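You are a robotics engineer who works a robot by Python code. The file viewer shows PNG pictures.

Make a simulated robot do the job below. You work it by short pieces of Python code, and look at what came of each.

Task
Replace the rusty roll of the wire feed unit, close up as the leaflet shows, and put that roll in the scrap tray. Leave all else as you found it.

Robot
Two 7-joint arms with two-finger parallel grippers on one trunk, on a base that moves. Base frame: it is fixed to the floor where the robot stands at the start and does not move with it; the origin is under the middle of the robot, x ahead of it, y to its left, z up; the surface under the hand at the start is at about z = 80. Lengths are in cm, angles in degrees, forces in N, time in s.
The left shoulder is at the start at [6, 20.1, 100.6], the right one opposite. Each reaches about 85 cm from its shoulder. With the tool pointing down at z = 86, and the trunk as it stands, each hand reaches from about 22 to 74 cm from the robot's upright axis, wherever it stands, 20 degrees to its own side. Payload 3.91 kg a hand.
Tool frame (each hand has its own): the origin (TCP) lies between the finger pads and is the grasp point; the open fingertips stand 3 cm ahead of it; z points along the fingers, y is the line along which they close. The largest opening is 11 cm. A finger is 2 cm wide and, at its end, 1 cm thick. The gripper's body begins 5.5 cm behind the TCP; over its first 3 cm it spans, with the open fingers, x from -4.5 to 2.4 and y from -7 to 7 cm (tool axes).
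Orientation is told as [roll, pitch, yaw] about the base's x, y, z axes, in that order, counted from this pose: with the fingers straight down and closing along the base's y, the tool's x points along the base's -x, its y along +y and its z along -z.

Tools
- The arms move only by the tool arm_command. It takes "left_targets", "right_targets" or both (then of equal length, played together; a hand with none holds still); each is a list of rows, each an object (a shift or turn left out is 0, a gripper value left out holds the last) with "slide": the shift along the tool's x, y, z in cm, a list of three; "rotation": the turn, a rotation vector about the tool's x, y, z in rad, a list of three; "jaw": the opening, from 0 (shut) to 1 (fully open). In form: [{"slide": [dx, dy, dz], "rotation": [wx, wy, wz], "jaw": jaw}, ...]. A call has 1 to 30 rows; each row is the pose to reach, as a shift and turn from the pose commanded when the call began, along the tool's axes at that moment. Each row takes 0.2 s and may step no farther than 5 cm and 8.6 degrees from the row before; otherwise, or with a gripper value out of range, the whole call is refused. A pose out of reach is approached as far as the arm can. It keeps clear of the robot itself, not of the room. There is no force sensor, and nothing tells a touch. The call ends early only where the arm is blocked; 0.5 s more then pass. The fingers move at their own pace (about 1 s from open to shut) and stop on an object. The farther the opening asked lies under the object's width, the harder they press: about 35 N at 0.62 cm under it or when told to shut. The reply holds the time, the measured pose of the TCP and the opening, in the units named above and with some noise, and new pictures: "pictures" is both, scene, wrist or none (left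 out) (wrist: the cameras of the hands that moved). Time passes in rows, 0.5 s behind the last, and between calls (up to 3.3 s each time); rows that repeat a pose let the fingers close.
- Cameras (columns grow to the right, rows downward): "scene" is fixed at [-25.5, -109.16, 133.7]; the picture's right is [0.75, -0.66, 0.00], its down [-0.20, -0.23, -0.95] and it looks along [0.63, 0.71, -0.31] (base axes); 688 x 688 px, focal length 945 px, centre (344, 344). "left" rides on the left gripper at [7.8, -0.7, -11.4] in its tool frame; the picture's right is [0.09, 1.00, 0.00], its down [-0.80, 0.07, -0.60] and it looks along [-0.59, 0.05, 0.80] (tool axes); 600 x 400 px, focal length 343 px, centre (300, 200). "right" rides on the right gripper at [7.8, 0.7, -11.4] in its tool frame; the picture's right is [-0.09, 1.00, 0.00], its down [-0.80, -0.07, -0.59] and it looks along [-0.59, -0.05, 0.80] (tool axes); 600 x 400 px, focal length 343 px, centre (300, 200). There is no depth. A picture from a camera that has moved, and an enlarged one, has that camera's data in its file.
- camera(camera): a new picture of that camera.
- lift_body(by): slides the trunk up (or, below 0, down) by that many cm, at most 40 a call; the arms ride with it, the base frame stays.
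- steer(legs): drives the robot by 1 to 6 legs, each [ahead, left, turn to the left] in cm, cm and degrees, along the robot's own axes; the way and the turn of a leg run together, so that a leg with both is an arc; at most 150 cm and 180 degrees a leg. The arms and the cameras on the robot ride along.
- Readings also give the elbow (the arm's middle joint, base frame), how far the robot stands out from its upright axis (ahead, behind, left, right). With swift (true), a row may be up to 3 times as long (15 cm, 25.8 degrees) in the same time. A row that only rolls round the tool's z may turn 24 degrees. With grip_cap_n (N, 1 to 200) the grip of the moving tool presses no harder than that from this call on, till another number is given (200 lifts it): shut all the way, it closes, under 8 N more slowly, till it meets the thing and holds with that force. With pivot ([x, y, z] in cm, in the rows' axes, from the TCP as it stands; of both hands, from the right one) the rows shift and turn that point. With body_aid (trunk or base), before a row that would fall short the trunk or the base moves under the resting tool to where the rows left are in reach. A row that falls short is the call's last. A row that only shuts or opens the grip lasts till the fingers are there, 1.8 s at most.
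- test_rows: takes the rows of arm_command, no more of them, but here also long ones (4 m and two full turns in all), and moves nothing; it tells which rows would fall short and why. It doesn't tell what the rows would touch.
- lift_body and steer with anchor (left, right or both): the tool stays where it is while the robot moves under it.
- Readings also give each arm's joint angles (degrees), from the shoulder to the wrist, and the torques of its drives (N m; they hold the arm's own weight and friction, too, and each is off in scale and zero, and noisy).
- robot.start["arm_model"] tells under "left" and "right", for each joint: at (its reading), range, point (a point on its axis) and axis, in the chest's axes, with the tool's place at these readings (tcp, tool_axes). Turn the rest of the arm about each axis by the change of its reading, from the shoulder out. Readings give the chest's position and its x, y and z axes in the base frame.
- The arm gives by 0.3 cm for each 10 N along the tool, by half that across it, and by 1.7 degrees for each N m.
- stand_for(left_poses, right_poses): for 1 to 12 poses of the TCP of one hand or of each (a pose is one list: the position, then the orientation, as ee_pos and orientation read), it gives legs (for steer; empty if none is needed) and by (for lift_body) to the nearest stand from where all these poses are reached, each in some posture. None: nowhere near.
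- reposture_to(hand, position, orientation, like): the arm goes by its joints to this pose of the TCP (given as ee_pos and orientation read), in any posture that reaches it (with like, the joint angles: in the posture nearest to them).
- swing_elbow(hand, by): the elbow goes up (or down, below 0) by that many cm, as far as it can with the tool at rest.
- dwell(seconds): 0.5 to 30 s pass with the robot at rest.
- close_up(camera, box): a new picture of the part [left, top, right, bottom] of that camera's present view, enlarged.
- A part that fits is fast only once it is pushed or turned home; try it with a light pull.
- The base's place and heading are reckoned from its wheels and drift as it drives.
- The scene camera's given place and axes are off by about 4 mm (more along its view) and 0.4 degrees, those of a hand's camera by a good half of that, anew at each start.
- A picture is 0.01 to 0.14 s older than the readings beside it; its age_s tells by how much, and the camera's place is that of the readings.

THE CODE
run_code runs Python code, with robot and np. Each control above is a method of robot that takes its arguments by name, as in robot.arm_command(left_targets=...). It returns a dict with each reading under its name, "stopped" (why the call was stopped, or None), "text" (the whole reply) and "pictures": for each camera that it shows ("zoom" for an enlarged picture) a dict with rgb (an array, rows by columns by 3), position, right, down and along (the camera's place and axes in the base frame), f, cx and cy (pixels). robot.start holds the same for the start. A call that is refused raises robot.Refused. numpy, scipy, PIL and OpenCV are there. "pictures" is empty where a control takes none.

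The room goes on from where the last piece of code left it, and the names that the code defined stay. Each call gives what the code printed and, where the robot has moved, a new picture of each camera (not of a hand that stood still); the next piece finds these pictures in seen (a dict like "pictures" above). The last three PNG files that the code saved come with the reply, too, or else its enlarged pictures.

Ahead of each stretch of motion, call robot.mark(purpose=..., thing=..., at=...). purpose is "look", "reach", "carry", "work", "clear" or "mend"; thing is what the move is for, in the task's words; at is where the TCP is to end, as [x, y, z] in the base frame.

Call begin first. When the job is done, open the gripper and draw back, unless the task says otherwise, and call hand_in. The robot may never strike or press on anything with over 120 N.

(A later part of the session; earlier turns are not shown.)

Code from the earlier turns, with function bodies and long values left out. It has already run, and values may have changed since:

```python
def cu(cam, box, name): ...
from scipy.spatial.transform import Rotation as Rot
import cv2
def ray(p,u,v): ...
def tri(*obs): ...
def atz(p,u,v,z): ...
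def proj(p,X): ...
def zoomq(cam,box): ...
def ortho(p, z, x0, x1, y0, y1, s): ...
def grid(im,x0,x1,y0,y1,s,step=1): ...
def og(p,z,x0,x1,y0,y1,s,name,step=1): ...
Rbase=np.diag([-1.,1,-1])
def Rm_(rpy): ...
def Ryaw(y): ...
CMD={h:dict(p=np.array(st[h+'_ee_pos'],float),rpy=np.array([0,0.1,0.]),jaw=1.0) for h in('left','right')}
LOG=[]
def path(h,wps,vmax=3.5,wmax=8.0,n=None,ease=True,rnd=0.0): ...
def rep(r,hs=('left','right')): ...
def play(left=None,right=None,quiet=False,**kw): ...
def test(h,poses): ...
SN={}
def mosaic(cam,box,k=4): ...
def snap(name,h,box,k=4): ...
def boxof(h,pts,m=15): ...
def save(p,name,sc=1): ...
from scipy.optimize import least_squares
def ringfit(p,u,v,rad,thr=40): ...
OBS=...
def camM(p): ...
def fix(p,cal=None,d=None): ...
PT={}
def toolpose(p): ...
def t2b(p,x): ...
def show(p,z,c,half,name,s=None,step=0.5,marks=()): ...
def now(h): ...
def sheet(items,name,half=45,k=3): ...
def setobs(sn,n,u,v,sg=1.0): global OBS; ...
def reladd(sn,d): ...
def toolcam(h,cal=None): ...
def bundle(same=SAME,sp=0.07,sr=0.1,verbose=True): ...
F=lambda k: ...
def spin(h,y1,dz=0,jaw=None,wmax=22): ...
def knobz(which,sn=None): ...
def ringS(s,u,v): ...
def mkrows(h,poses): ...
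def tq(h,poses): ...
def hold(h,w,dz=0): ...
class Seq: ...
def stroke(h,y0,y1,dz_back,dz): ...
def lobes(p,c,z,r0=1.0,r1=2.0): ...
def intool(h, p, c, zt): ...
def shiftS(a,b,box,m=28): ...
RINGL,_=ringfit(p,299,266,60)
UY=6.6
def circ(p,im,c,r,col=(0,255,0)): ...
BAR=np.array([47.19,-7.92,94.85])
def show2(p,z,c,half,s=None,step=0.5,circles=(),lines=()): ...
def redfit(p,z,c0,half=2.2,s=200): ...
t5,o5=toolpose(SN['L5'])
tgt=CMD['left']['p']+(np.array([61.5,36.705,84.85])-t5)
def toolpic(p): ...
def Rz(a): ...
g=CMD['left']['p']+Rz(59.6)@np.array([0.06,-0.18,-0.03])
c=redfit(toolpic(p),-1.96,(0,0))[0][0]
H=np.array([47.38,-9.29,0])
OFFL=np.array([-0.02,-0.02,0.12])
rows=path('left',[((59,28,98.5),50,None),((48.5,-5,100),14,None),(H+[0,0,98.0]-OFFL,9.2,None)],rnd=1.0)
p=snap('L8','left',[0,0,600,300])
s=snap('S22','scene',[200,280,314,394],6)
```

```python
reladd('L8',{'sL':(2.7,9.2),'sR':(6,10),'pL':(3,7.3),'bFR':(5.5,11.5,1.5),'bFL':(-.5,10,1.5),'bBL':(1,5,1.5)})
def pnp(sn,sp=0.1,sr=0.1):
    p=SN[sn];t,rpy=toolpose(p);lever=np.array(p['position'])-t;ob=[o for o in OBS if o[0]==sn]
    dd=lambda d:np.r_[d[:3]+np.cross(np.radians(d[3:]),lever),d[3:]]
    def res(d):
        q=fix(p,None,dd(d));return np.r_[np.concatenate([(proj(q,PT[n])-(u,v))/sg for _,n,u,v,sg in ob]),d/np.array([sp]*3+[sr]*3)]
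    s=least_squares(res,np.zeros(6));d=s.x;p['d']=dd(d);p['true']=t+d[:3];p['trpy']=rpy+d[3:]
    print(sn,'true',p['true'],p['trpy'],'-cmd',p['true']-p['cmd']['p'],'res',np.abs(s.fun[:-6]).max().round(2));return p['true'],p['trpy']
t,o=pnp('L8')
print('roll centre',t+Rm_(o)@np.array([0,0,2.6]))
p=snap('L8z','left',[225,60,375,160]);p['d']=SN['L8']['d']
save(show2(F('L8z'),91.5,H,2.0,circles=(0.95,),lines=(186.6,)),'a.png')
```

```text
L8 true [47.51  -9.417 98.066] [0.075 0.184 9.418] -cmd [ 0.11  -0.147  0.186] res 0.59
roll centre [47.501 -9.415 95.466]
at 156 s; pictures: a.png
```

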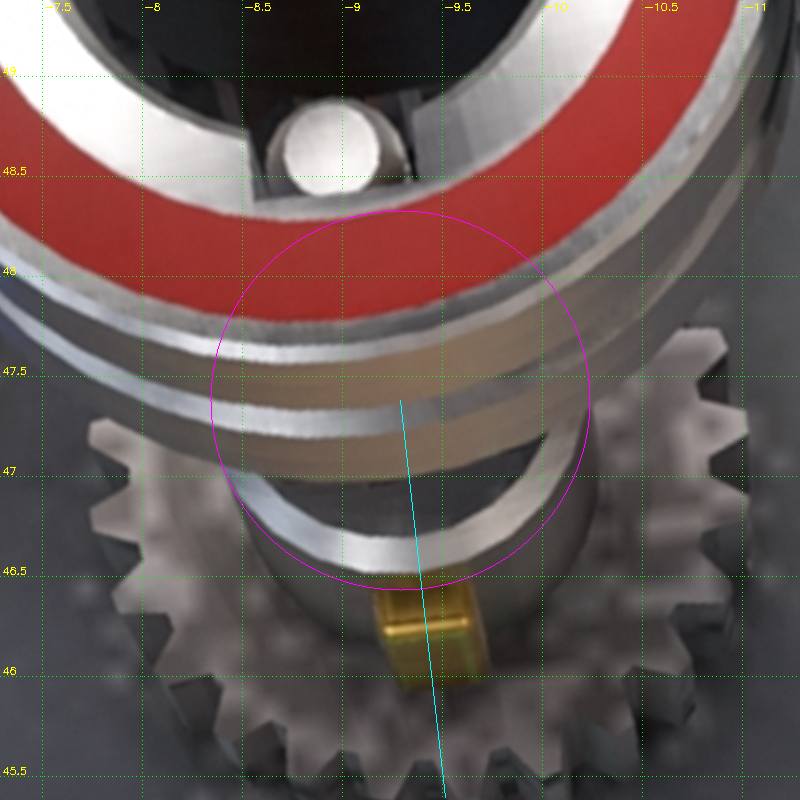

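```python
g=CMD['left']['p']+np.array([-0.11,0.11,-2.65])
r=play(left=path('left',[(g,9.1,None)],vmax=0.9));now('left')
p=snap('L9','left',[0,0,600,300])
sheet([('L9',n) for n in['sL','sR','pL','bFR','bFL','bBL']],'a.png',half=50)
s=snap('S23','scene',[200,280,314,394],6);save(s,'b.png')
```

```text
left pos [47.44, -9.1, 95.45] ori [0.1, 0.0, 9.2] w 3.57 | cmd [47.29 -9.16 95.23] [0.  0.  9.1]
   q [-41.3, 51.0, -4.9, 71.8, -12.7, 70.2, 52.5] tq [-5.06, -14.41, 1.58, -6.04, 0.01, 0.04, -0.12]
t 157.2 stopped None chest [0.22, -0.17, 100.5]
left now [47.502 -8.988 95.27 ] [0.11  0.082 9.084] err [0.212 0.172 0.04 ]
at 157 s; pictures: scene, left, a.png, b.png
```

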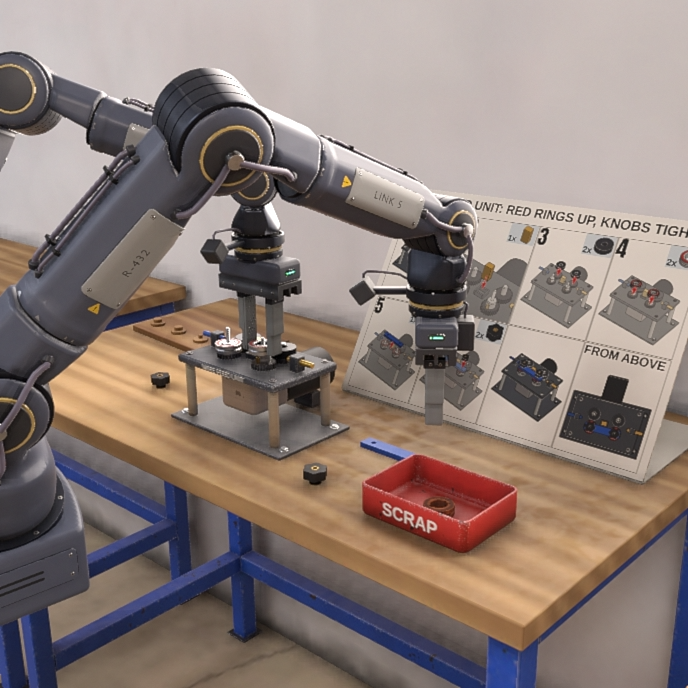

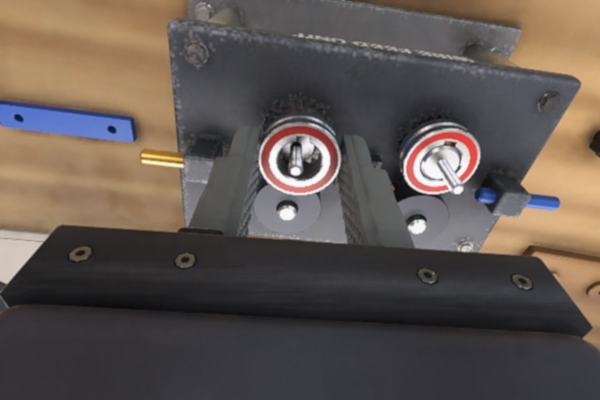

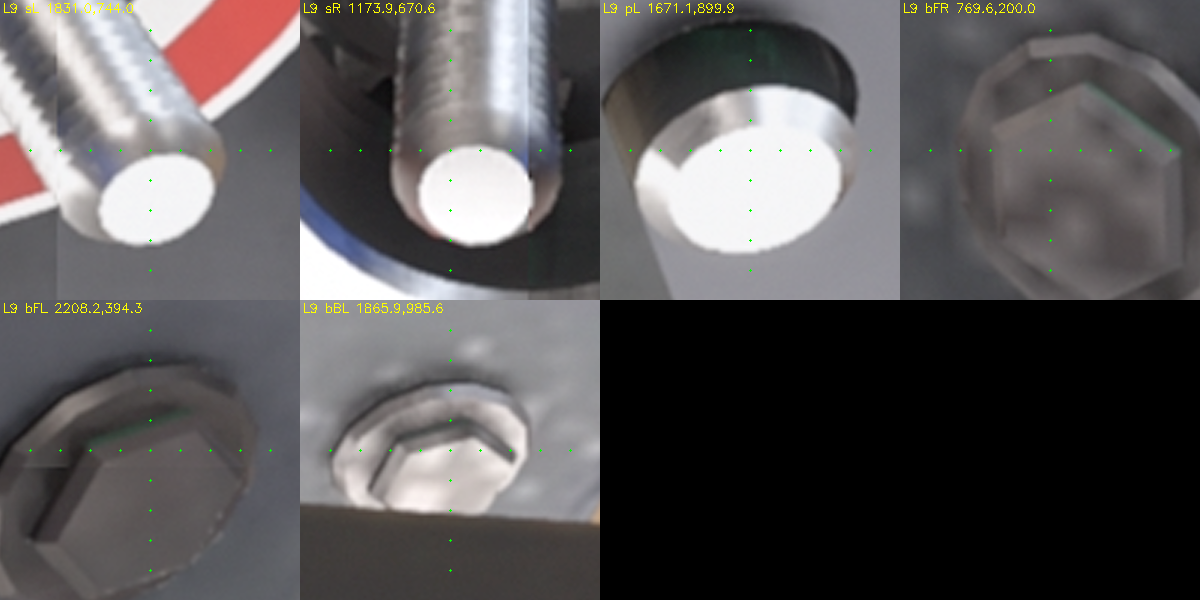

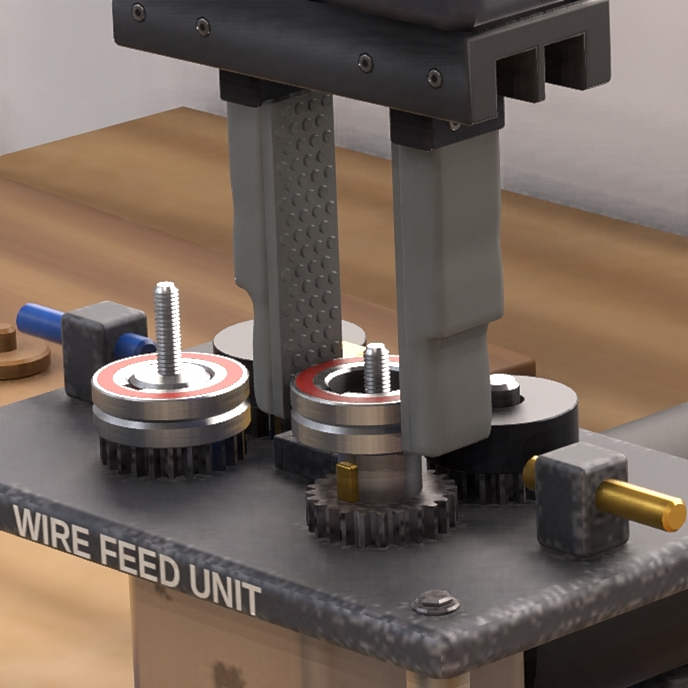

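```python
reladd('L9',{'sL':(2.3,16.5),'sR':(8.7,15.3),'pL':(1.7,13),'bFR':(10,17,1.5),'bFL':(-3,20,2),'bBL':(-1,11,2)})
t,o=pnp('L9')
print('roll bottom centre',t+Rm_(o)@np.array([0,0,3.2]))
print(redfit(F('L9'),t[2]-2.0,t[:2]),redfit(F('L9'),91.85,PT['sL']))
```

```text
L9 true [47.336 -9.114 95.26 ] [0.122 0.149 9.252] -cmd [0.046 0.046 0.03 ] res 0.85
roll bottom centre [47.327 -9.108 92.06 ]
[(array([47.337, -9.116]), np.float64(1.3466), 84, 0.0033), (array([47.333, -9.118]), np.float64(1.7128), 84, 0.0022)] [(array([46.532, -2.117]), np.float64(1.3463), 83, 0.0014), (array([46.525, -2.118]), np.float64(1.7136), 84, 0.0017)]
at 157 s; pictures: none, as the robot has not moved
```

```python
robot.mark(purpose='work',thing='seat the spare roll on the keyed hub',at=[47.38,-9.29,93.82])
g=CMD['left']['p']+np.array([0.04,-0.16,0])
r=play(left=[(g+[0,0,z],(0,0,9.1),0) for z in(0,-0.08,-0.22,-0.4,-0.6,-0.8)]);now('left')
p=snap('L10','left',[225,100,375,200]);save(p,'a.png');print(redfit(toolpic(p),-2.0,(0,0)))
s=snap('S24','scene',[200,280,314,394],6);save(s,'b.png');print(shiftS(s,SN['S23'],(420,400,490,495),60))
```

```text
left pos [47.34, -9.34, 94.55] ori [0.1, 0.0, 9.0] w 3.57 | cmd [47.33 -9.32 94.43] [0.  0.  9.1]
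   q [-41.2, 51.8, -5.0, 72.1, -12.8, 69.2, 52.7] tq [-6.85, -14.48, 1.87, -5.57, 0.35, -0.17, -0.08]
t 158.7 stopped None chest [0.24, -0.16, 100.5]
left now [47.481 -9.113 94.549] [0.205 0.176 9.081] err [0.151 0.207 0.119]
[(array([ 0.008, -0.007]), np.float64(1.3488), 81, 0.0024), (array([ 0.001, -0.008]), np.float64(1.7126), 79, 0.0014)]
(-8, -34, 0.96)
at 159 s; pictures: scene, left, a.png, b.png
```

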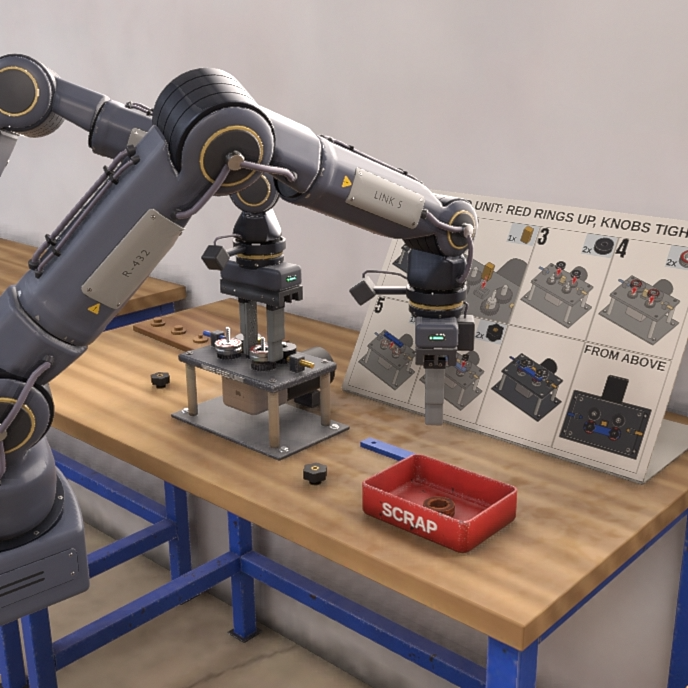

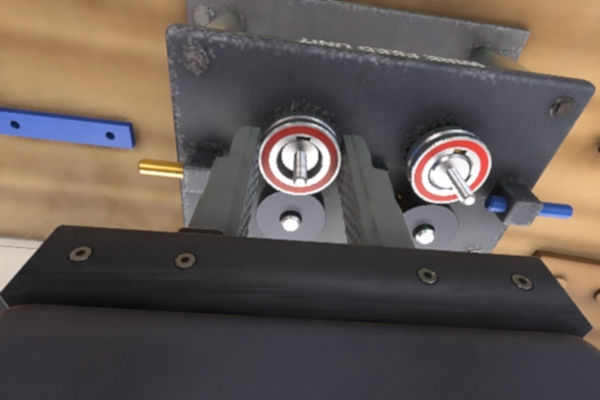

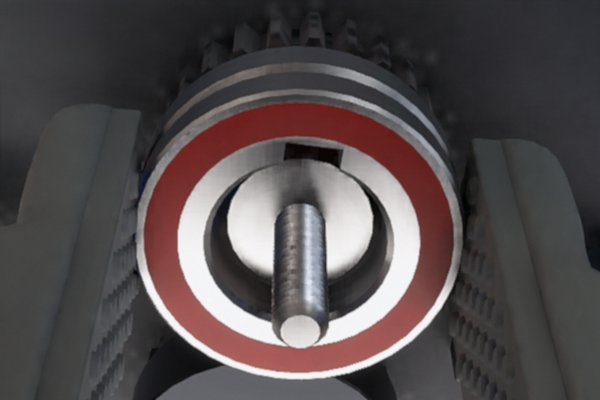

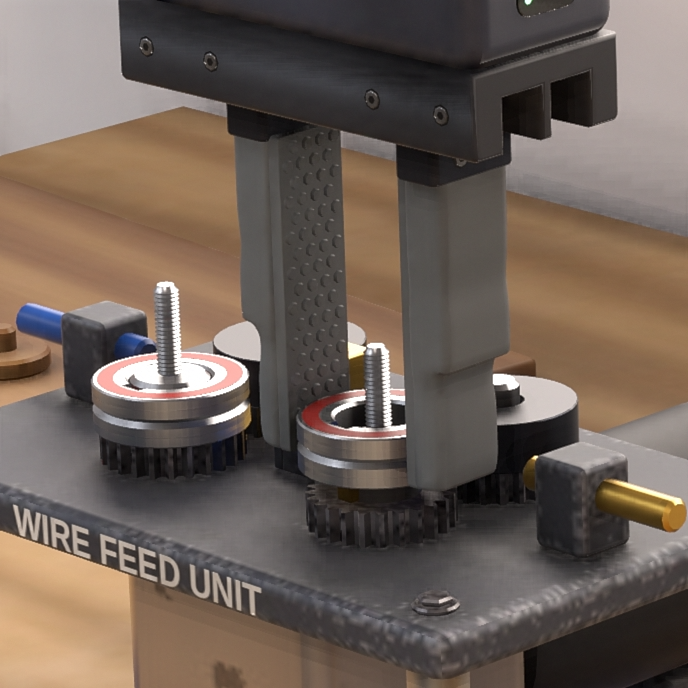

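```python
g=CMD['left']['p'].copy()
r=play(left=[(g+[0,0,z],(0,0,9.1),0) for z in(-0.25,-0.5,-0.7,-0.85)]);now('left')
p=snap('L11','left',[225,100,375,200]);save(p,'a.png');print(redfit(toolpic(p),-2.0,(0,0)))
s=snap('S25','scene',[200,280,314,394],6);save(s,'b.png');print(shiftS(s,SN['S24'],(420,420,490,520),60))
```

```text
left pos [47.27, -9.39, 93.89] ori [0.0, 0.0, 9.0] w 3.57 | cmd [47.33 -9.32 93.58] [0.  0.  9.1]
   q [-41.0, 52.1, -5.0, 72.7, -12.8, 68.1, 52.6] tq [-5.04, -12.21, 1.76, -4.92, 0.3, -0.3, -0.18]
t 159.7 stopped None chest [0.21, -0.16, 100.51]
left now [47.444 -9.093 93.845] [0.03  0.11  8.943] err [0.114 0.227 0.265]
[(array([ 0.008, -0.006]), np.float64(1.351), 65, 0.0017), (array([-0.   , -0.008]), np.float64(1.7154), 66, 0.0027)]
(6, -28, 0.91)
at 160 s; pictures: scene, left, a.png, b.png
```

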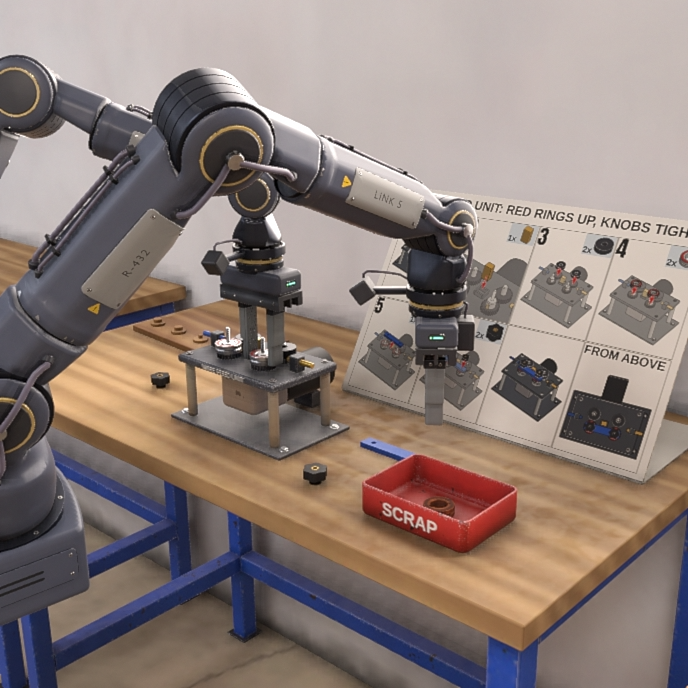

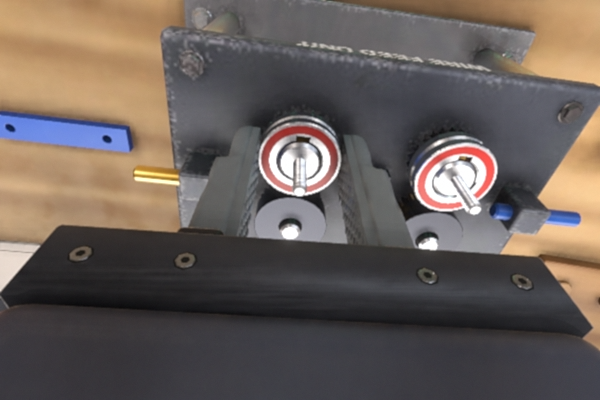

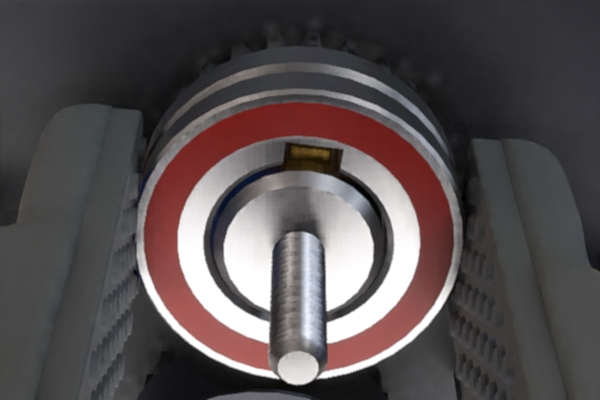

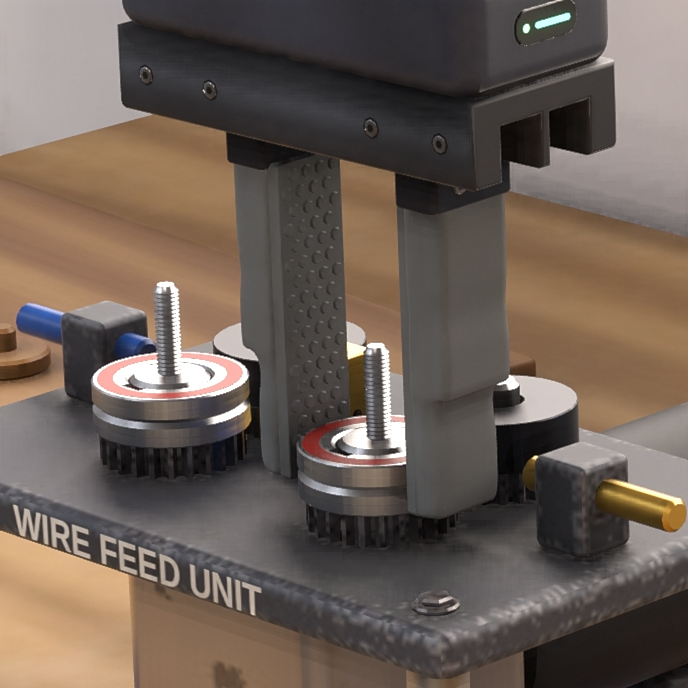

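```python
robot.mark(purpose='clear',thing='spare roll, seated',at=[47.35,-9.3,99])
g=CMD['left']['p']+[0,0,0.15]
q=Seq('left');q.add([(g,(0,0,9.1),0)]);q.add(hold('left',4.4));q.add([(g+[0,0,z],(0,0,9.1),0.4) for z in(0.6,1.8,3.4,5.0)]);r=play(left=q.done(),quiet=True)
p=snap('L12','left',[150,0,450,200]);save(p,'a.png',0.8)
robot.mark(purpose='reach',thing='left knob on the table',at=[46,17,83.5])
rows=path('left',[((47,-4,100.5),20,None),((46,15.5,97),55,4.6),((46,17,90),66,None),((46,17,86.2),66,4.6)],rnd=1.0);tq('left',rows)
r=play(left=rows);now('left')
p=snap('L13','left',[225,80,375,180]);save(p,'c.png')
s=snap('S26','scene',[200,280,314,394],6);save(s,'b.png')
```

```text
every row is in reach
left pos [46.02, 16.83, 86.42] ori [-0.2, -0.2, 66.2] w 4.59 | cmd [46.  17.  86.2] [ 0.  0. 66.]
   q [-25.3, 36.4, -23.8, 103.5, -9.0, 44.5, 78.2] tq [-5.6, -11.24, 0.94, -4.34, 0.08, 0.05, -0.15]
t 165.1 stopped None chest [0.34, -0.16, 100.62]
left now [46.149 17.004 86.274] [-0.216 -0.192 66.145] err [0.149 0.004 0.074]
at 165 s; pictures: scene, left, a.png, c.png, b.png
```

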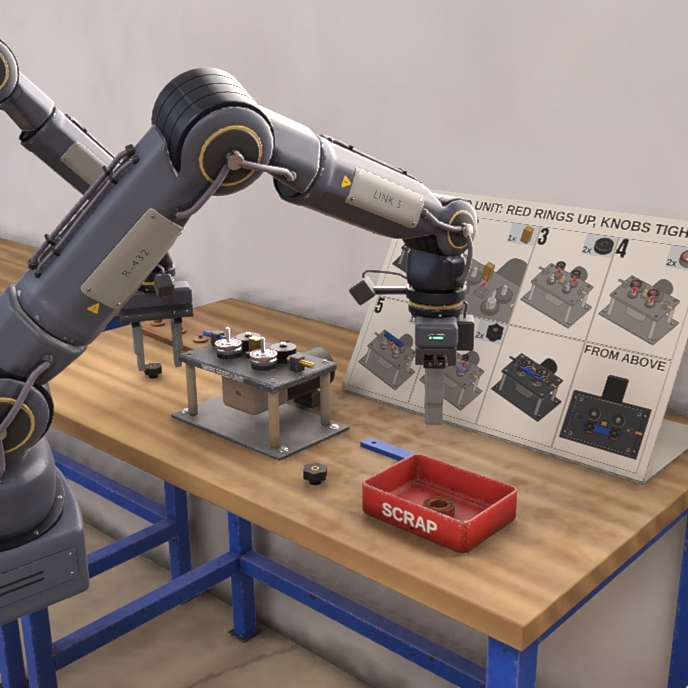

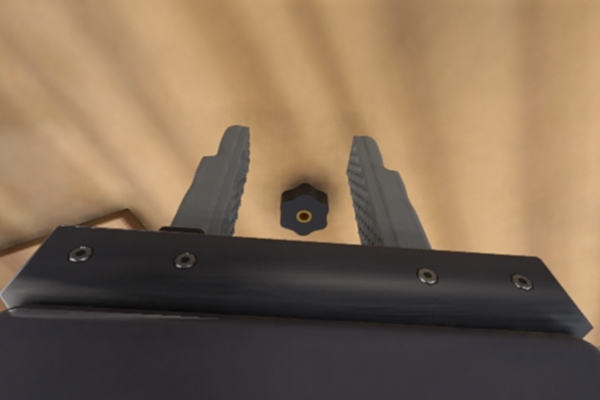

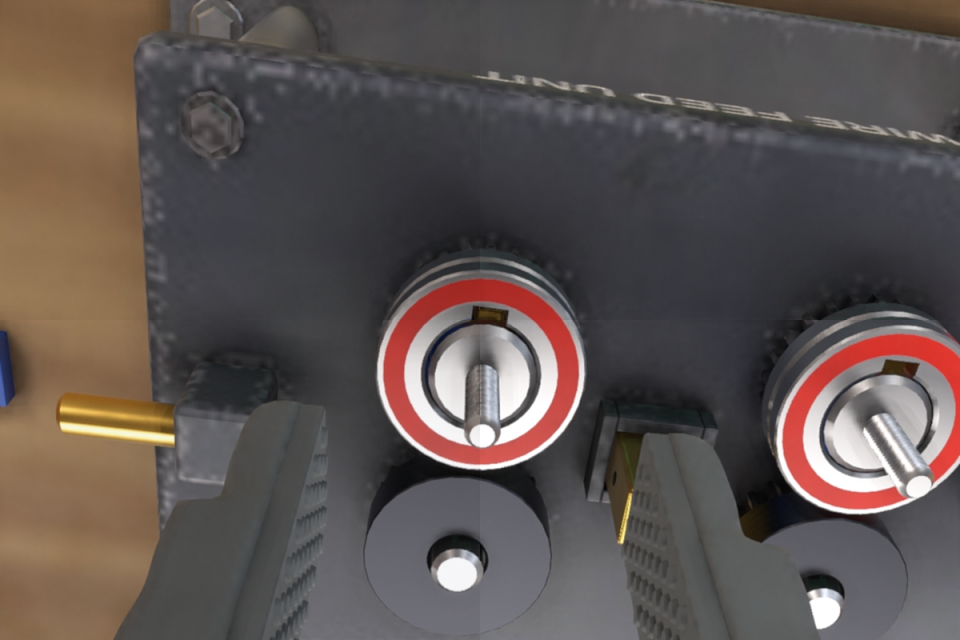

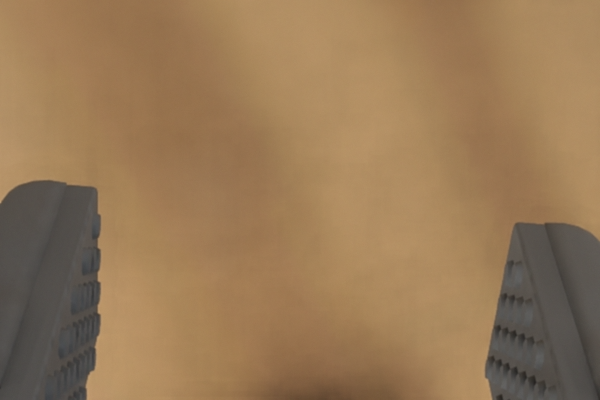

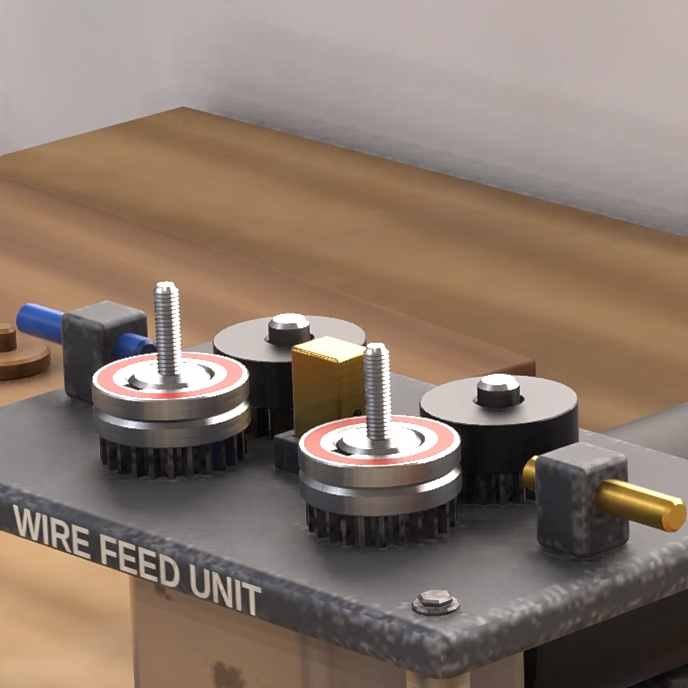

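```python
p=snap('L13','left',[225,150,375,250]);save(p,'c.png')
s=snap('S27','scene',[100,310,214,424],6);save(s,'b.png')
c,ax=ringfit(p,316,263,45);print(c,ax,atz(fix(p),*c,81.8))
print(robot.camera(camera='scene')['pictures']['scene']['age_s'])
for e in LOG[-3:]:print(e['text'][:1500]);print('--')
```

```text
(316.6257095336914, 265.65364837646484) [45.457 58.56 ] [47.62  21.993 81.8  ]
0.081
t: 159.7
left_ee_pos: [47.27, -9.39, 93.89]
left_orientation: [0.0, 0.0, 9.0]
left_grip_width: 3.57
left_joint angles: [-41.0, 52.1, -5.0, 72.7, -12.8, 68.1, 52.6]
left_joint torques: [-5.04, -12.21, 1.76, -4.92, 0.3, -0.3, -0.18]
left_elbow: [26.13, 10.87, 126.12]
right_ee_pos: [52.98, -36.1, 92.32]
right_orientation: [0.0, 0.0, -45.2]
right_grip_width: 3.58
right_joint angles: [16.1, 33.9, 5.3, 77.0, -24.7, 66.9, 42.8]
right_joint torques: [-5.38, -14.64, 2.88, -5.54, -0.07, 0.06, 0.09]
right_elbow: [24.06, -34.75, 125.02]
left joints allow a turn about the tool's z of: [250.0, -160.0]
trunk travel left (down, up): [-45.0, 14.0]
robot x, y, heading: [0.25, -0.07, 0.1]
stands out: [58.7, 28.7, 29.8, 41.7]
chest position: [0.21, -0.16, 100.51]
chest axes: [[1.0, 0.0, -0.0021], [0.0, 1.0, 0.001], [0.0021, -0.001, 1.0]]
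--
t: 161.9
left_ee_pos: [47.22, -9.4, 98.93]
left_orientation: [0.0, 0.1, 8.9]
left_grip_width: 4.38
left_joint angles: [-42.3, 49.4, -4.7, 68.0, -12.4, 75.8, 52.1]
left_joint torques: [-5.43, -13.94, 1.46, -6.27, 0.12, -0.01, -0.11]
left_elbow: [25.04, 11.56, 127.0]
right_ee_pos: [52.99, -36.11, 92.3]
right_orientation: [0.0, 0.0, -45.2]
right_grip_width: 3.58
right_joint angles: [16.1, 33.9, 5.3, 76.9, -24.7, 66.9, 42.8]
right_joint torques: [-5.38, -15.1, 2.97, -5.45, -0.06, 0.06, 0.05]
right_elbow: [24.06, -34.75, 125.02]
left joints allow a turn about the tool's z of: [250.0, -150.0]
trunk travel left (down, up): [-45.0, 14.0]
robot x, y, heading: [0.25, -0.07, 0.1]
stands out: [58.7, 28.7, 29.8, 41.7]
chest position: [0.22, -0.17, 100.5]
chest axes: [[1.0, 0.0, -0.0022], [0.0, 1.0, 0.0012], [0.0022, -0.0012, 1.0]]
--
t: 165.1
left_ee_pos: [46.02, 16.83, 86.42]
left_orientation: [-0.2, -0.2, 66.2]
left_grip_width: 4.59
left_joint angles: [-25.3, 36.4, -23.8, 103.5, -9.0, 44.5, 78.2]
left_joint torques: [-5.6, -11.24, 0.94, -4.34, 0.08, 0.05, -0.15]
left_elbow: [24.06, 21.34, 129.12]
right_ee_pos: [52.98, -36.07, 92.32]
right_orientation: [0.0, 0.0, -45.2]
right_grip_width: 3.58
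right_joint angles: [16.1, 33.9, 5.3, 76.9, -24.7, 66.9, 42.7]
right_joint torques: [-5.47, -14.86, 2.73, -6.11, -0.1, 0.11, 0.08]
right_elbow: [24.06, -34.75, 125.02]
left joints allow a turn about the tool's z of: [290.0, -150.0]
trunk travel left (down, up): [-45.0, 14.0]
robot x, y, heading: [0.25, -0.07, 0.1]
stands out: [58.7, 28.7, 29.4, 41.6]
chest position: [0.34, -0.16, 100.62]
chest axes: [[1.0, 0.0, -0.0022], [0.0, 1.0, 0.0006], [0.0022, -0.0006, 1.0]]
--
at 165 s; pictures: c.png, b.png
```

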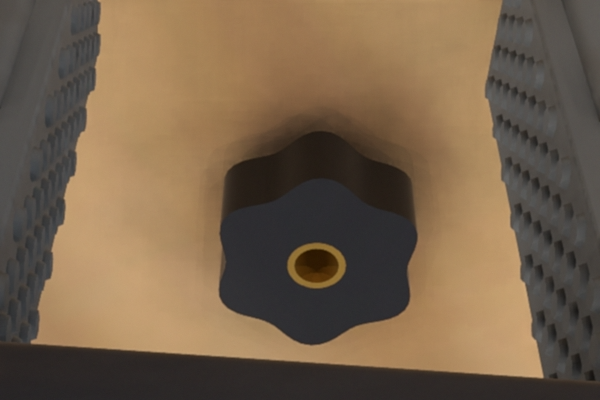

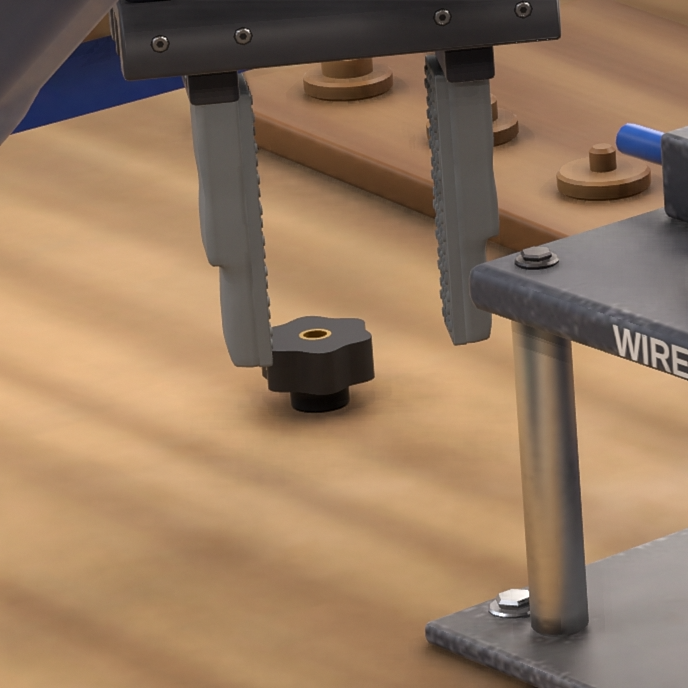

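```python
k,_=tri((fix(p),*c),(F('S27'),315,334));print(k)
save(show2(fix(p),81.8,(47.62,21.99),2.2,circles=(1.6,),lines=(66,126,186,246,306,6)),'a.png',0.7)
t,o=toolpose(p)
g=CMD['left']['p']+np.array([47.62-t[0],21.99-t[1],0]);print(g)
robot.mark(purpose='reach',thing='left knob, now 5 cm farther left on the table',at=[47.6,22.0,83.55])
r=play(left=path('left',[((g[0],g[1],85.8),66,None),((g[0],g[1],83.4),66,4.3)],vmax=1.6,rnd=0.4));now('left')
p=snap('L14','left',[225,100,375,200]);save(p,'c.png');c,ax=ringfit(p,299,266,65);print(c,ax,'ref',RINGL,intool('left',p,c,1.78))
```

```text
[47.632 22.053 81.73 ]
[47.471 21.986 86.2  ]
left pos [47.39, 22.05, 83.53] ori [-0.1, -0.1, 66.2] w 4.27 | cmd [47.471 21.986 83.4  ] [ 0.  0. 66.]
   q [-15.2, 38.7, -21.8, 101.0, -10.0, 41.8, 71.4] tq [-5.4, -11.37, 0.99, -4.3, 0.16, -0.01, -0.16]
t 167.0 stopped None chest [0.35, -0.14, 100.67]
left now [47.595 22.232 83.496] [-0.108 -0.052 66.016] err [0.124 0.246 0.096]
(298.94346618652344, 249.44136428833008) [69.404 79.914] ref (299.23096466064453, 264.3060531616211) [ 0.093 -0.012  1.78 ]
at 167 s; pictures: scene, left, a.png, c.png
```

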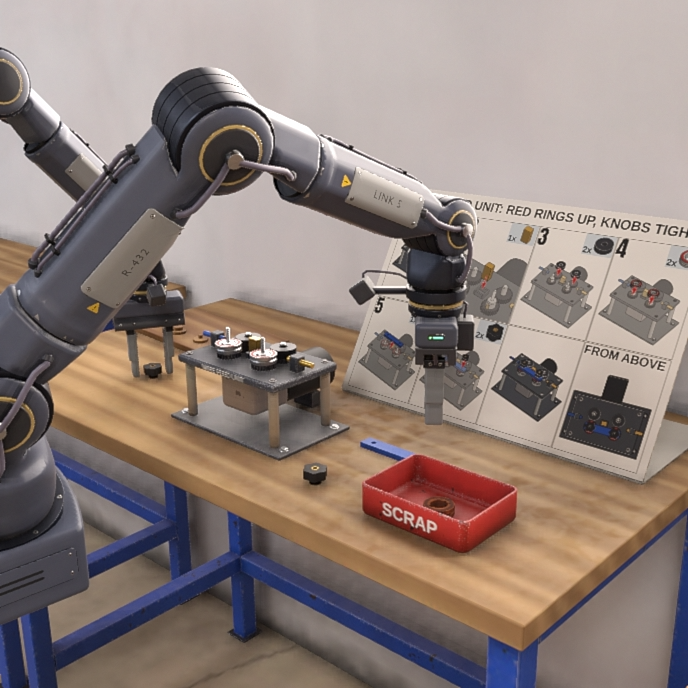

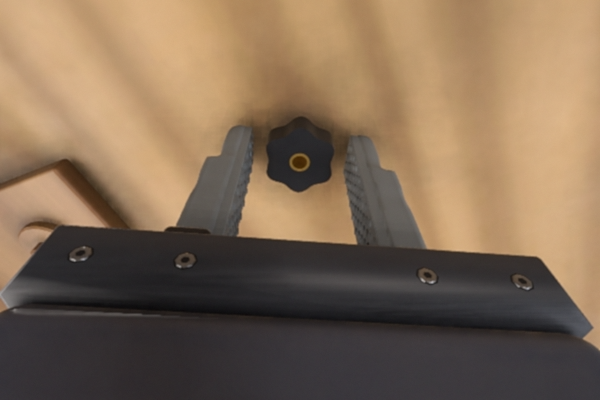

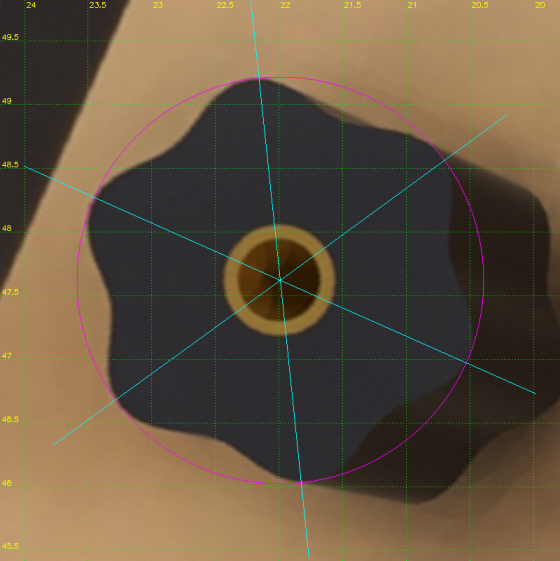

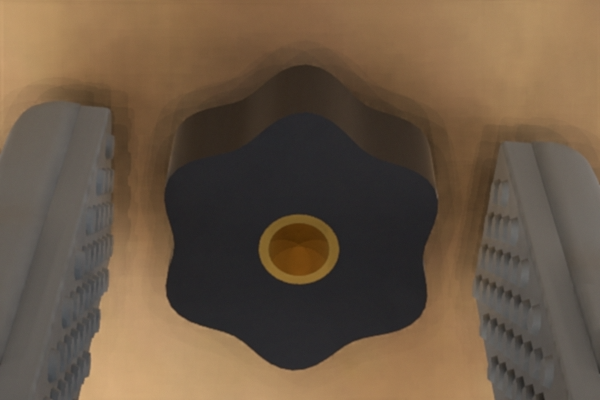

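```python
g=CMD['left']['p']+Rz(66)@np.array([-0.1,0,0])
r=play(left=[(g,(0,0,66),4.0/11),(g,(0,0,66),0)])
p=snap('L15','left',[225,100,375,200]);c,ax=ringfit(p,299,260,65);print(c,ax,intool('left',p,c,1.77))
robot.mark(purpose='reach',thing='blue bar on the table',at=[56,-28.6,83.05])
rows=path('right',[((56,-28.5,89),UY-90,3.4),((56,-28.5,85.3),UY-90,3.4)],vmax=2.5,rnd=0.6);tq('right',rows)
r=play(right=rows);now('right')
p=snap('R19','right',[150,0,450,300]);save(p,'a.png',0.7)
```

```text
left pos [47.53, 21.88, 83.58] ori [0.0, -0.1, 66.1] w 2.99 | cmd [47.43  21.894 83.4  ] [ 0.  0. 66.]
   q [-15.3, 38.8, -21.8, 100.8, -9.9, 42.0, 71.5] tq [-5.02, -11.33, 0.7, -4.01, 0.06, -0.06, -0.16]
t 167.9 stopped None chest [0.34, -0.15, 100.67]
(300.3508605957031, 255.4837303161621) [68.849 79.692] [0.024 0.009 1.77 ]
every row is in reach
right pos [55.89, -28.44, 85.59] ori [0.1, 0.0, -83.4] w 3.38 | cmd [ 56.  -28.5  85.3] [  0.    0.  -83.4]
   q [5.3, 43.7, -2.4, 77.8, -21.7, 57.8, 87.9] tq [-6.02, -15.76, 2.43, -4.91, -0.1, 0.05, 0.04]
t 170.2 stopped None chest [0.35, -0.13, 100.57]
right now [ 55.864 -28.601  85.555] [  0.031   0.033 -83.348] err [-0.136 -0.101  0.255]
at 170 s; pictures: scene, right, left, a.png
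```

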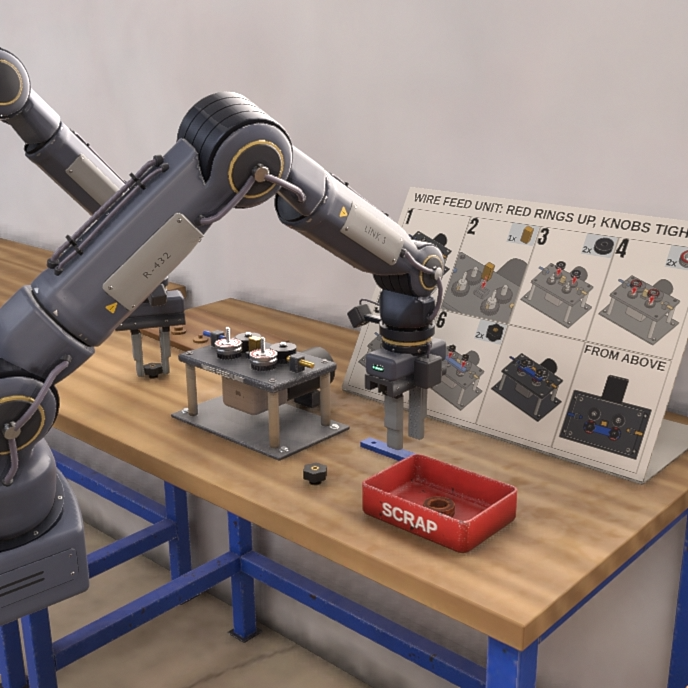

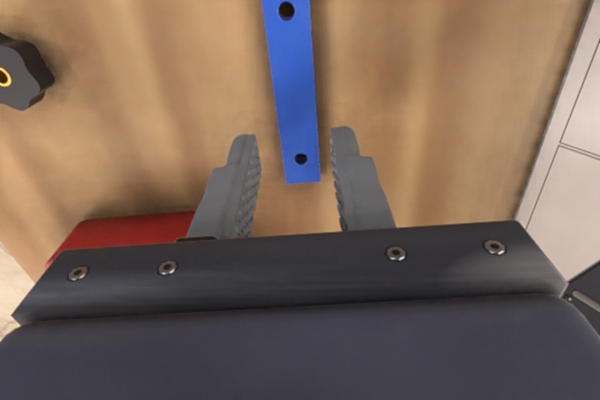

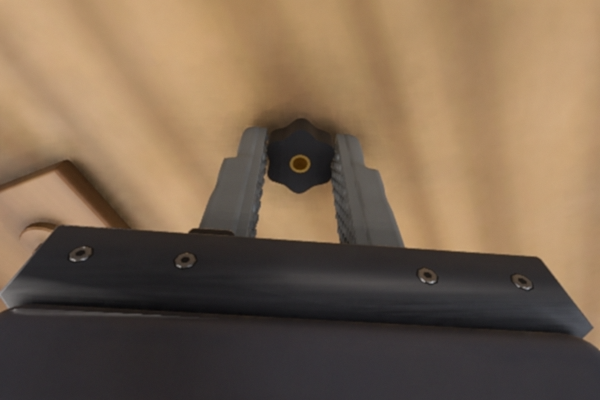

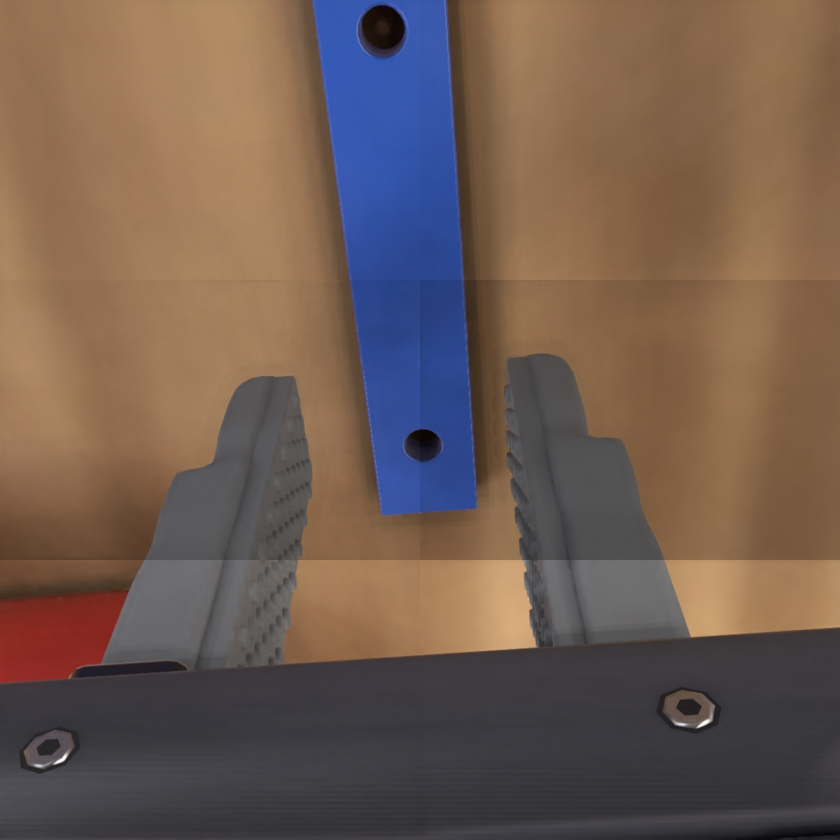

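```python
from scipy.ndimage import map_coordinates,gaussian_filter
from scipy.optimize import brentq
def holefit(p,z,c0,s=300,half=0.7):
    im=ortho(p,z,c0[0]-half,c0[0]+half,c0[1]-half,c0[1]+half,s).astype(float)
    b=gaussian_filter((im[...,2]-im[...,0]),2);m=half*s;pts=[]
    for a in np.radians(np.arange(0,360,5)):
        rr=np.arange(0.22,0.55,0.003);v=map_coordinates(b,[m-rr*s*np.cos(a),m-rr*s*np.sin(a)],order=1)
        i=np.gradient(v).argmax();pts.append((rr[i]*np.cos(a),rr[i]*np.sin(a)))
    pts=np.array(pts);f=least_squares(lambda x:np.hypot(*(pts-x[:2]).T)-x[2],[0,0,.38],loss='cauchy',f_scale=0.006)
    return np.array(c0[:2])+f.x[:2],f.x[2]
def barintool(p,uvL,uvR):
    tp=toolpic(p)
    z=brentq(lambda z:np.linalg.norm(atz(tp,*uvL,z)-atz(tp,*uvR,z))-7.23,-8,0)
    a,ra=holefit(tp,z,atz(tp,*uvL,z));b,rb=holefit(tp,z,atz(tp,*uvR,z))
    uvL=proj(tp,np.r_[a,z]);uvR=proj(tp,np.r_[b,z])
    z=brentq(lambda z:np.linalg.norm(atz(tp,*uvL,z)-atz(tp,*uvR,z))-7.23,-8,0)
    a,b=atz(tp,*uvL,z),atz(tp,*uvR,z);print('holes',a,b,'r',round(ra,3),round(rb,3),'ang',np.degrees(np.arctan2(*(b-a)[[1,0]])).round(2),uvL,uvR);return a,b
a0,b0=barintool(SN['R14'],np.array([361.5,50])/.7,np.array([413.3,508.5])/.7)
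a1,b1=barintool(SN['R19'],np.array([381.7,31])/.7,np.array([423,445])/.7)
```

```text
holes [-5.813  0.01  -2.388] [ 1.417 -0.012 -2.388] r 0.351 0.377 ang -0.18 [517.076  72.672] [589.283 727.995]
holes [-5.686  0.192 -4.825] [ 1.544  0.164 -4.825] r 0.35 0.364 ang -0.22 [546.341  45.096] [603.746 636.61 ]
at 170 s; pictures: none, as the robot has not moved
```

```python
g=CMD['right']['p']+Rz(UY-90)@np.array([0.127,0.17,-2.53])
q=Seq('right');q.add(path('right',[(g,None,3.1)],vmax=1.0));q.add(hold('right',0));r=play(right=q.done())
a2,b2=barintool(snap('R20','right',[150,0,450,300]),np.array([517,72]),np.array([589,728]))
robot.mark(purpose='carry',thing='blue bar onto the two studs',at=[47.23,-8.0,95.15])
q=Seq('right');q.add(path('right',[(g+[0,0,1.5],None,None)],vmax=0.9,ease=False))
q.add(path('right',[((56,-28.3,92),None,None),((55.3,-27,98.6),None,None),((48,-10.5,99.6),None,None),(BAR+[0,0,2.9],None,None)],vmax=3.2,rnd=1.0))
rows=q.done();tq('right',rows);r=play(right=rows);now('right')
p=snap('R21','right',[150,0,450,300]);save(p,'c.png',0.7)
a2,b2=barintool(p,np.array([517,72]),np.array([589,728]))
sheet([('R21',n) for n in['sL','pR','pL','bBR']],'a.png',half=50)
s=snap('S28','scene',[200,280,314,394],6);save(s,'b.png')
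```

```text
right pos [56.01, -28.67, 83.15] ori [0.0, -0.2, -83.3] w 1.92 | cmd [ 56.183 -28.607  82.77 ] [  0.    0.  -83.4]
   q [6.0, 46.4, -3.0, 77.7, -22.0, 54.9, 87.9] tq [-6.26, -16.04, 2.56, -5.12, -0.06, 0.06, 0.03]
t 172.0 stopped None chest [0.08, -0.16, 100.5]
holes [-5.966 -0.043 -2.286] [ 1.264 -0.009 -2.286] r 0.352 0.376 ang 0.28 [508.544  56.387] [588.341 722.226]
every row is in reach
right pos [47.2, -8.11, 98.06] ori [-0.2, 0.1, -83.2] w 1.91 | cmd [47.19 -7.92 97.75] [  0.    0.  -83.4]
   q [-21.6, 31.7, 2.2, 89.2, -20.9, 68.8, 116.2] tq [-4.72, -12.34, 2.63, -5.67, 0.0, -0.05, 0.1]
t 175.7 stopped None chest [0.24, -0.06, 100.64]
right now [47.14  -8.056 97.968] [ -0.09    0.025 -83.346] err [-0.05  -0.136  0.218]
holes [-5.967 -0.038 -2.297] [ 1.263 -0.012 -2.297] r 0.354 0.378 ang 0.21 [509.168  56.019] [588.049 721.658]
at 176 s; pictures: scene, right, c.png, a.png, b.png
```

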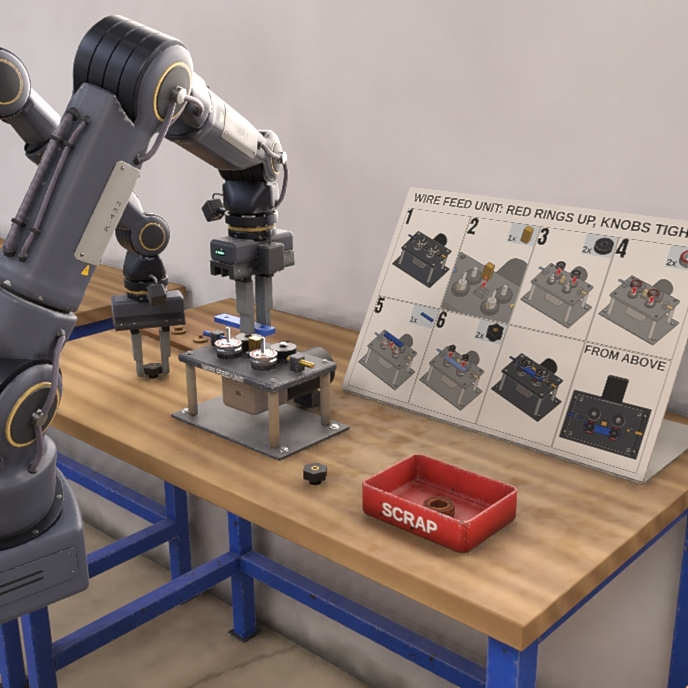

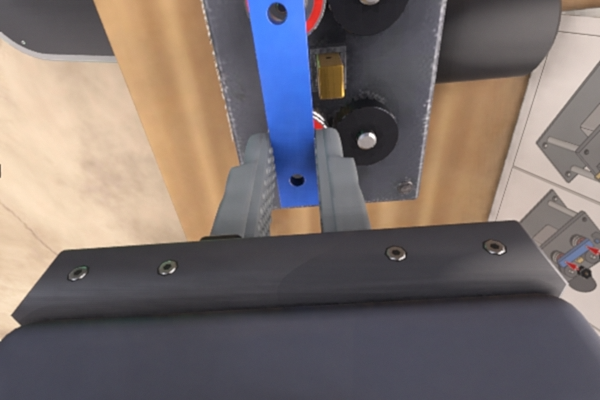

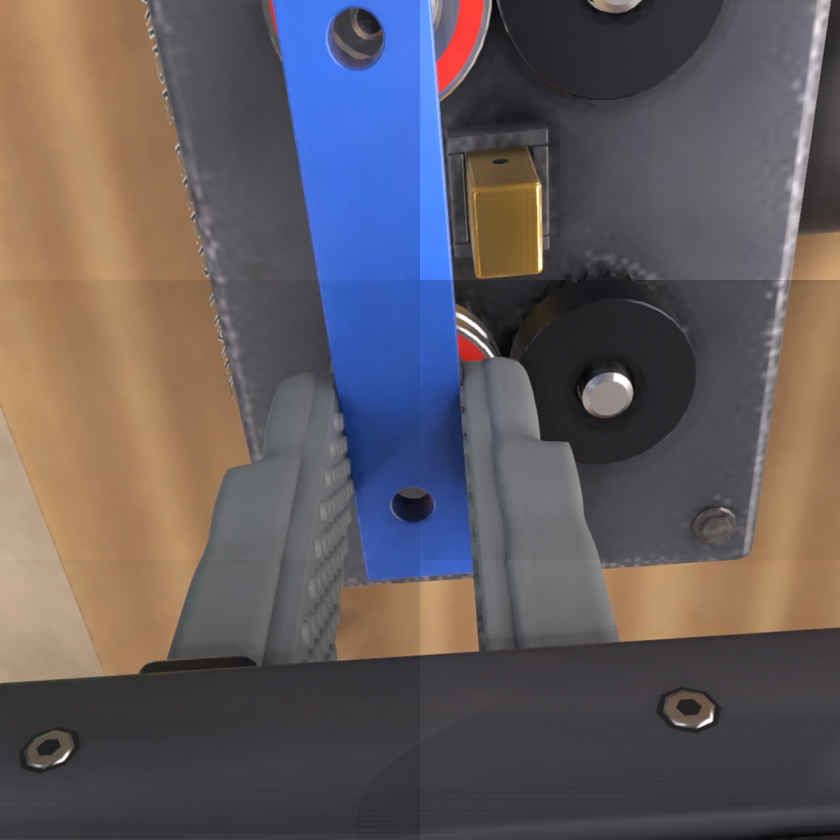

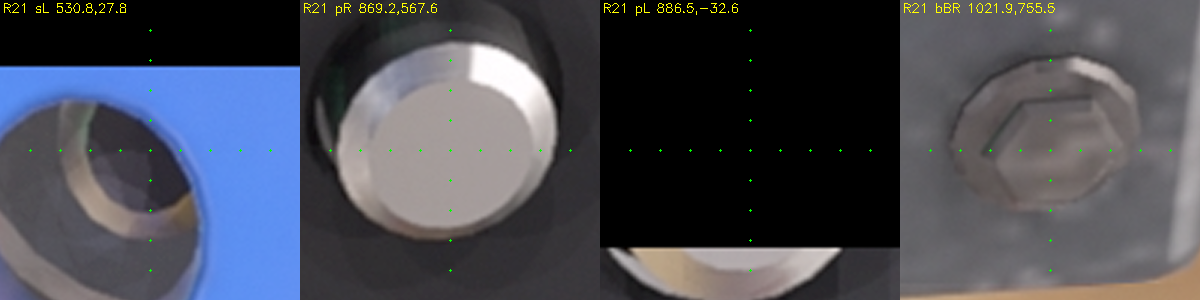

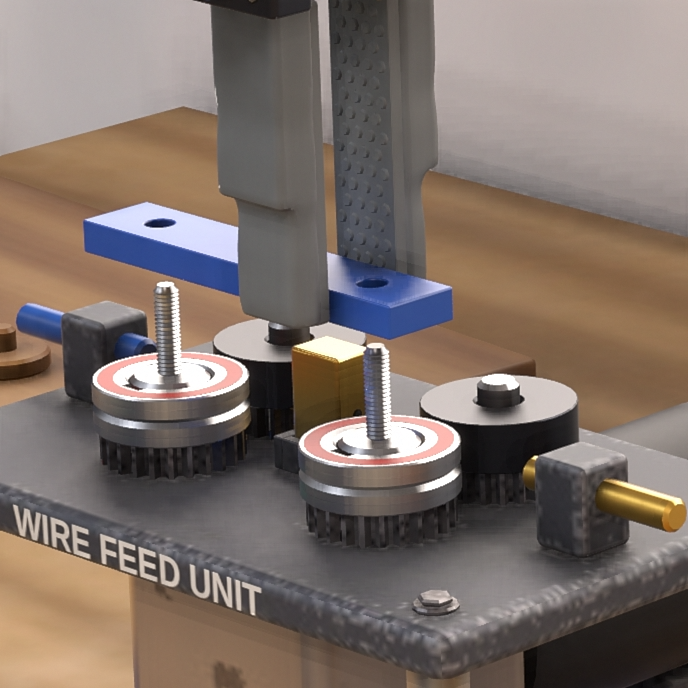

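```python
reladd('R21',{'sL':(1.3,-1,2),'pR':(.2,1),'bBR':(1.7,1.7,1.5)})
t,o=pnp('R21')
def holeS(s,u,v):
    c=cv2.resize(s['rgb'][int(v-14):int(v+14),int(u-26):int(u+26)].astype(np.float32),None,fx=4,fy=4,interpolation=cv2.INTER_CUBIC)
    g=c[...,2];m=(g<(np.percentile(g,60)+np.percentile(g,4))/2).astype(np.uint8)
    n,lab,stt,cen=cv2.connectedComponentsWithStats(m);i=1+np.argmin([np.hypot(*(cen[j]-[104,56]))+(1e3 if stt[j,4]<300 else 0) for j in range(1,n)])
    x,y,w,h,_=stt[i];return int(u-26)+(x+w/2)/4,int(v-14)+(y+h/2)/4
hl,hr=holeS(SN['S28'],160,223),holeS(SN['S28'],372,282);print(hl,hr)
A,e1=tri((F('R21'),509.2,56.0),(F('S28'),*hl));B,e2=tri((F('R21'),588.05,721.66),(F('S28'),*hr))
print(A,e1,A-PT['sL']);print(B,e2,B-PT['sR']);print(np.linalg.norm(A-B))
for X,n in((a2,'sL'),(b2,'sR')): print(t+Rm_(o)@Rbase@X-PT[n])
```

```text
R21 true [47.138 -8.066 97.927] [ -0.07    0.04  -83.324] -cmd [-0.052 -0.146  0.177] res 0.61
(np.float64(159.875), np.float64(223.375)) (np.float64(372.125), np.float64(283.25))
[46.406 -2.148 95.624] [0.01, 0.01] [-0.133 -0.041  1.533]
[47.272 -9.335 95.613] [0.0, 0.0] [-0.108 -0.045  1.521]
7.238929306480608
[-0.136 -0.037  1.543]
[-0.111 -0.032  1.537]
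at 176 s; pictures: none, as the robot has not moved
```

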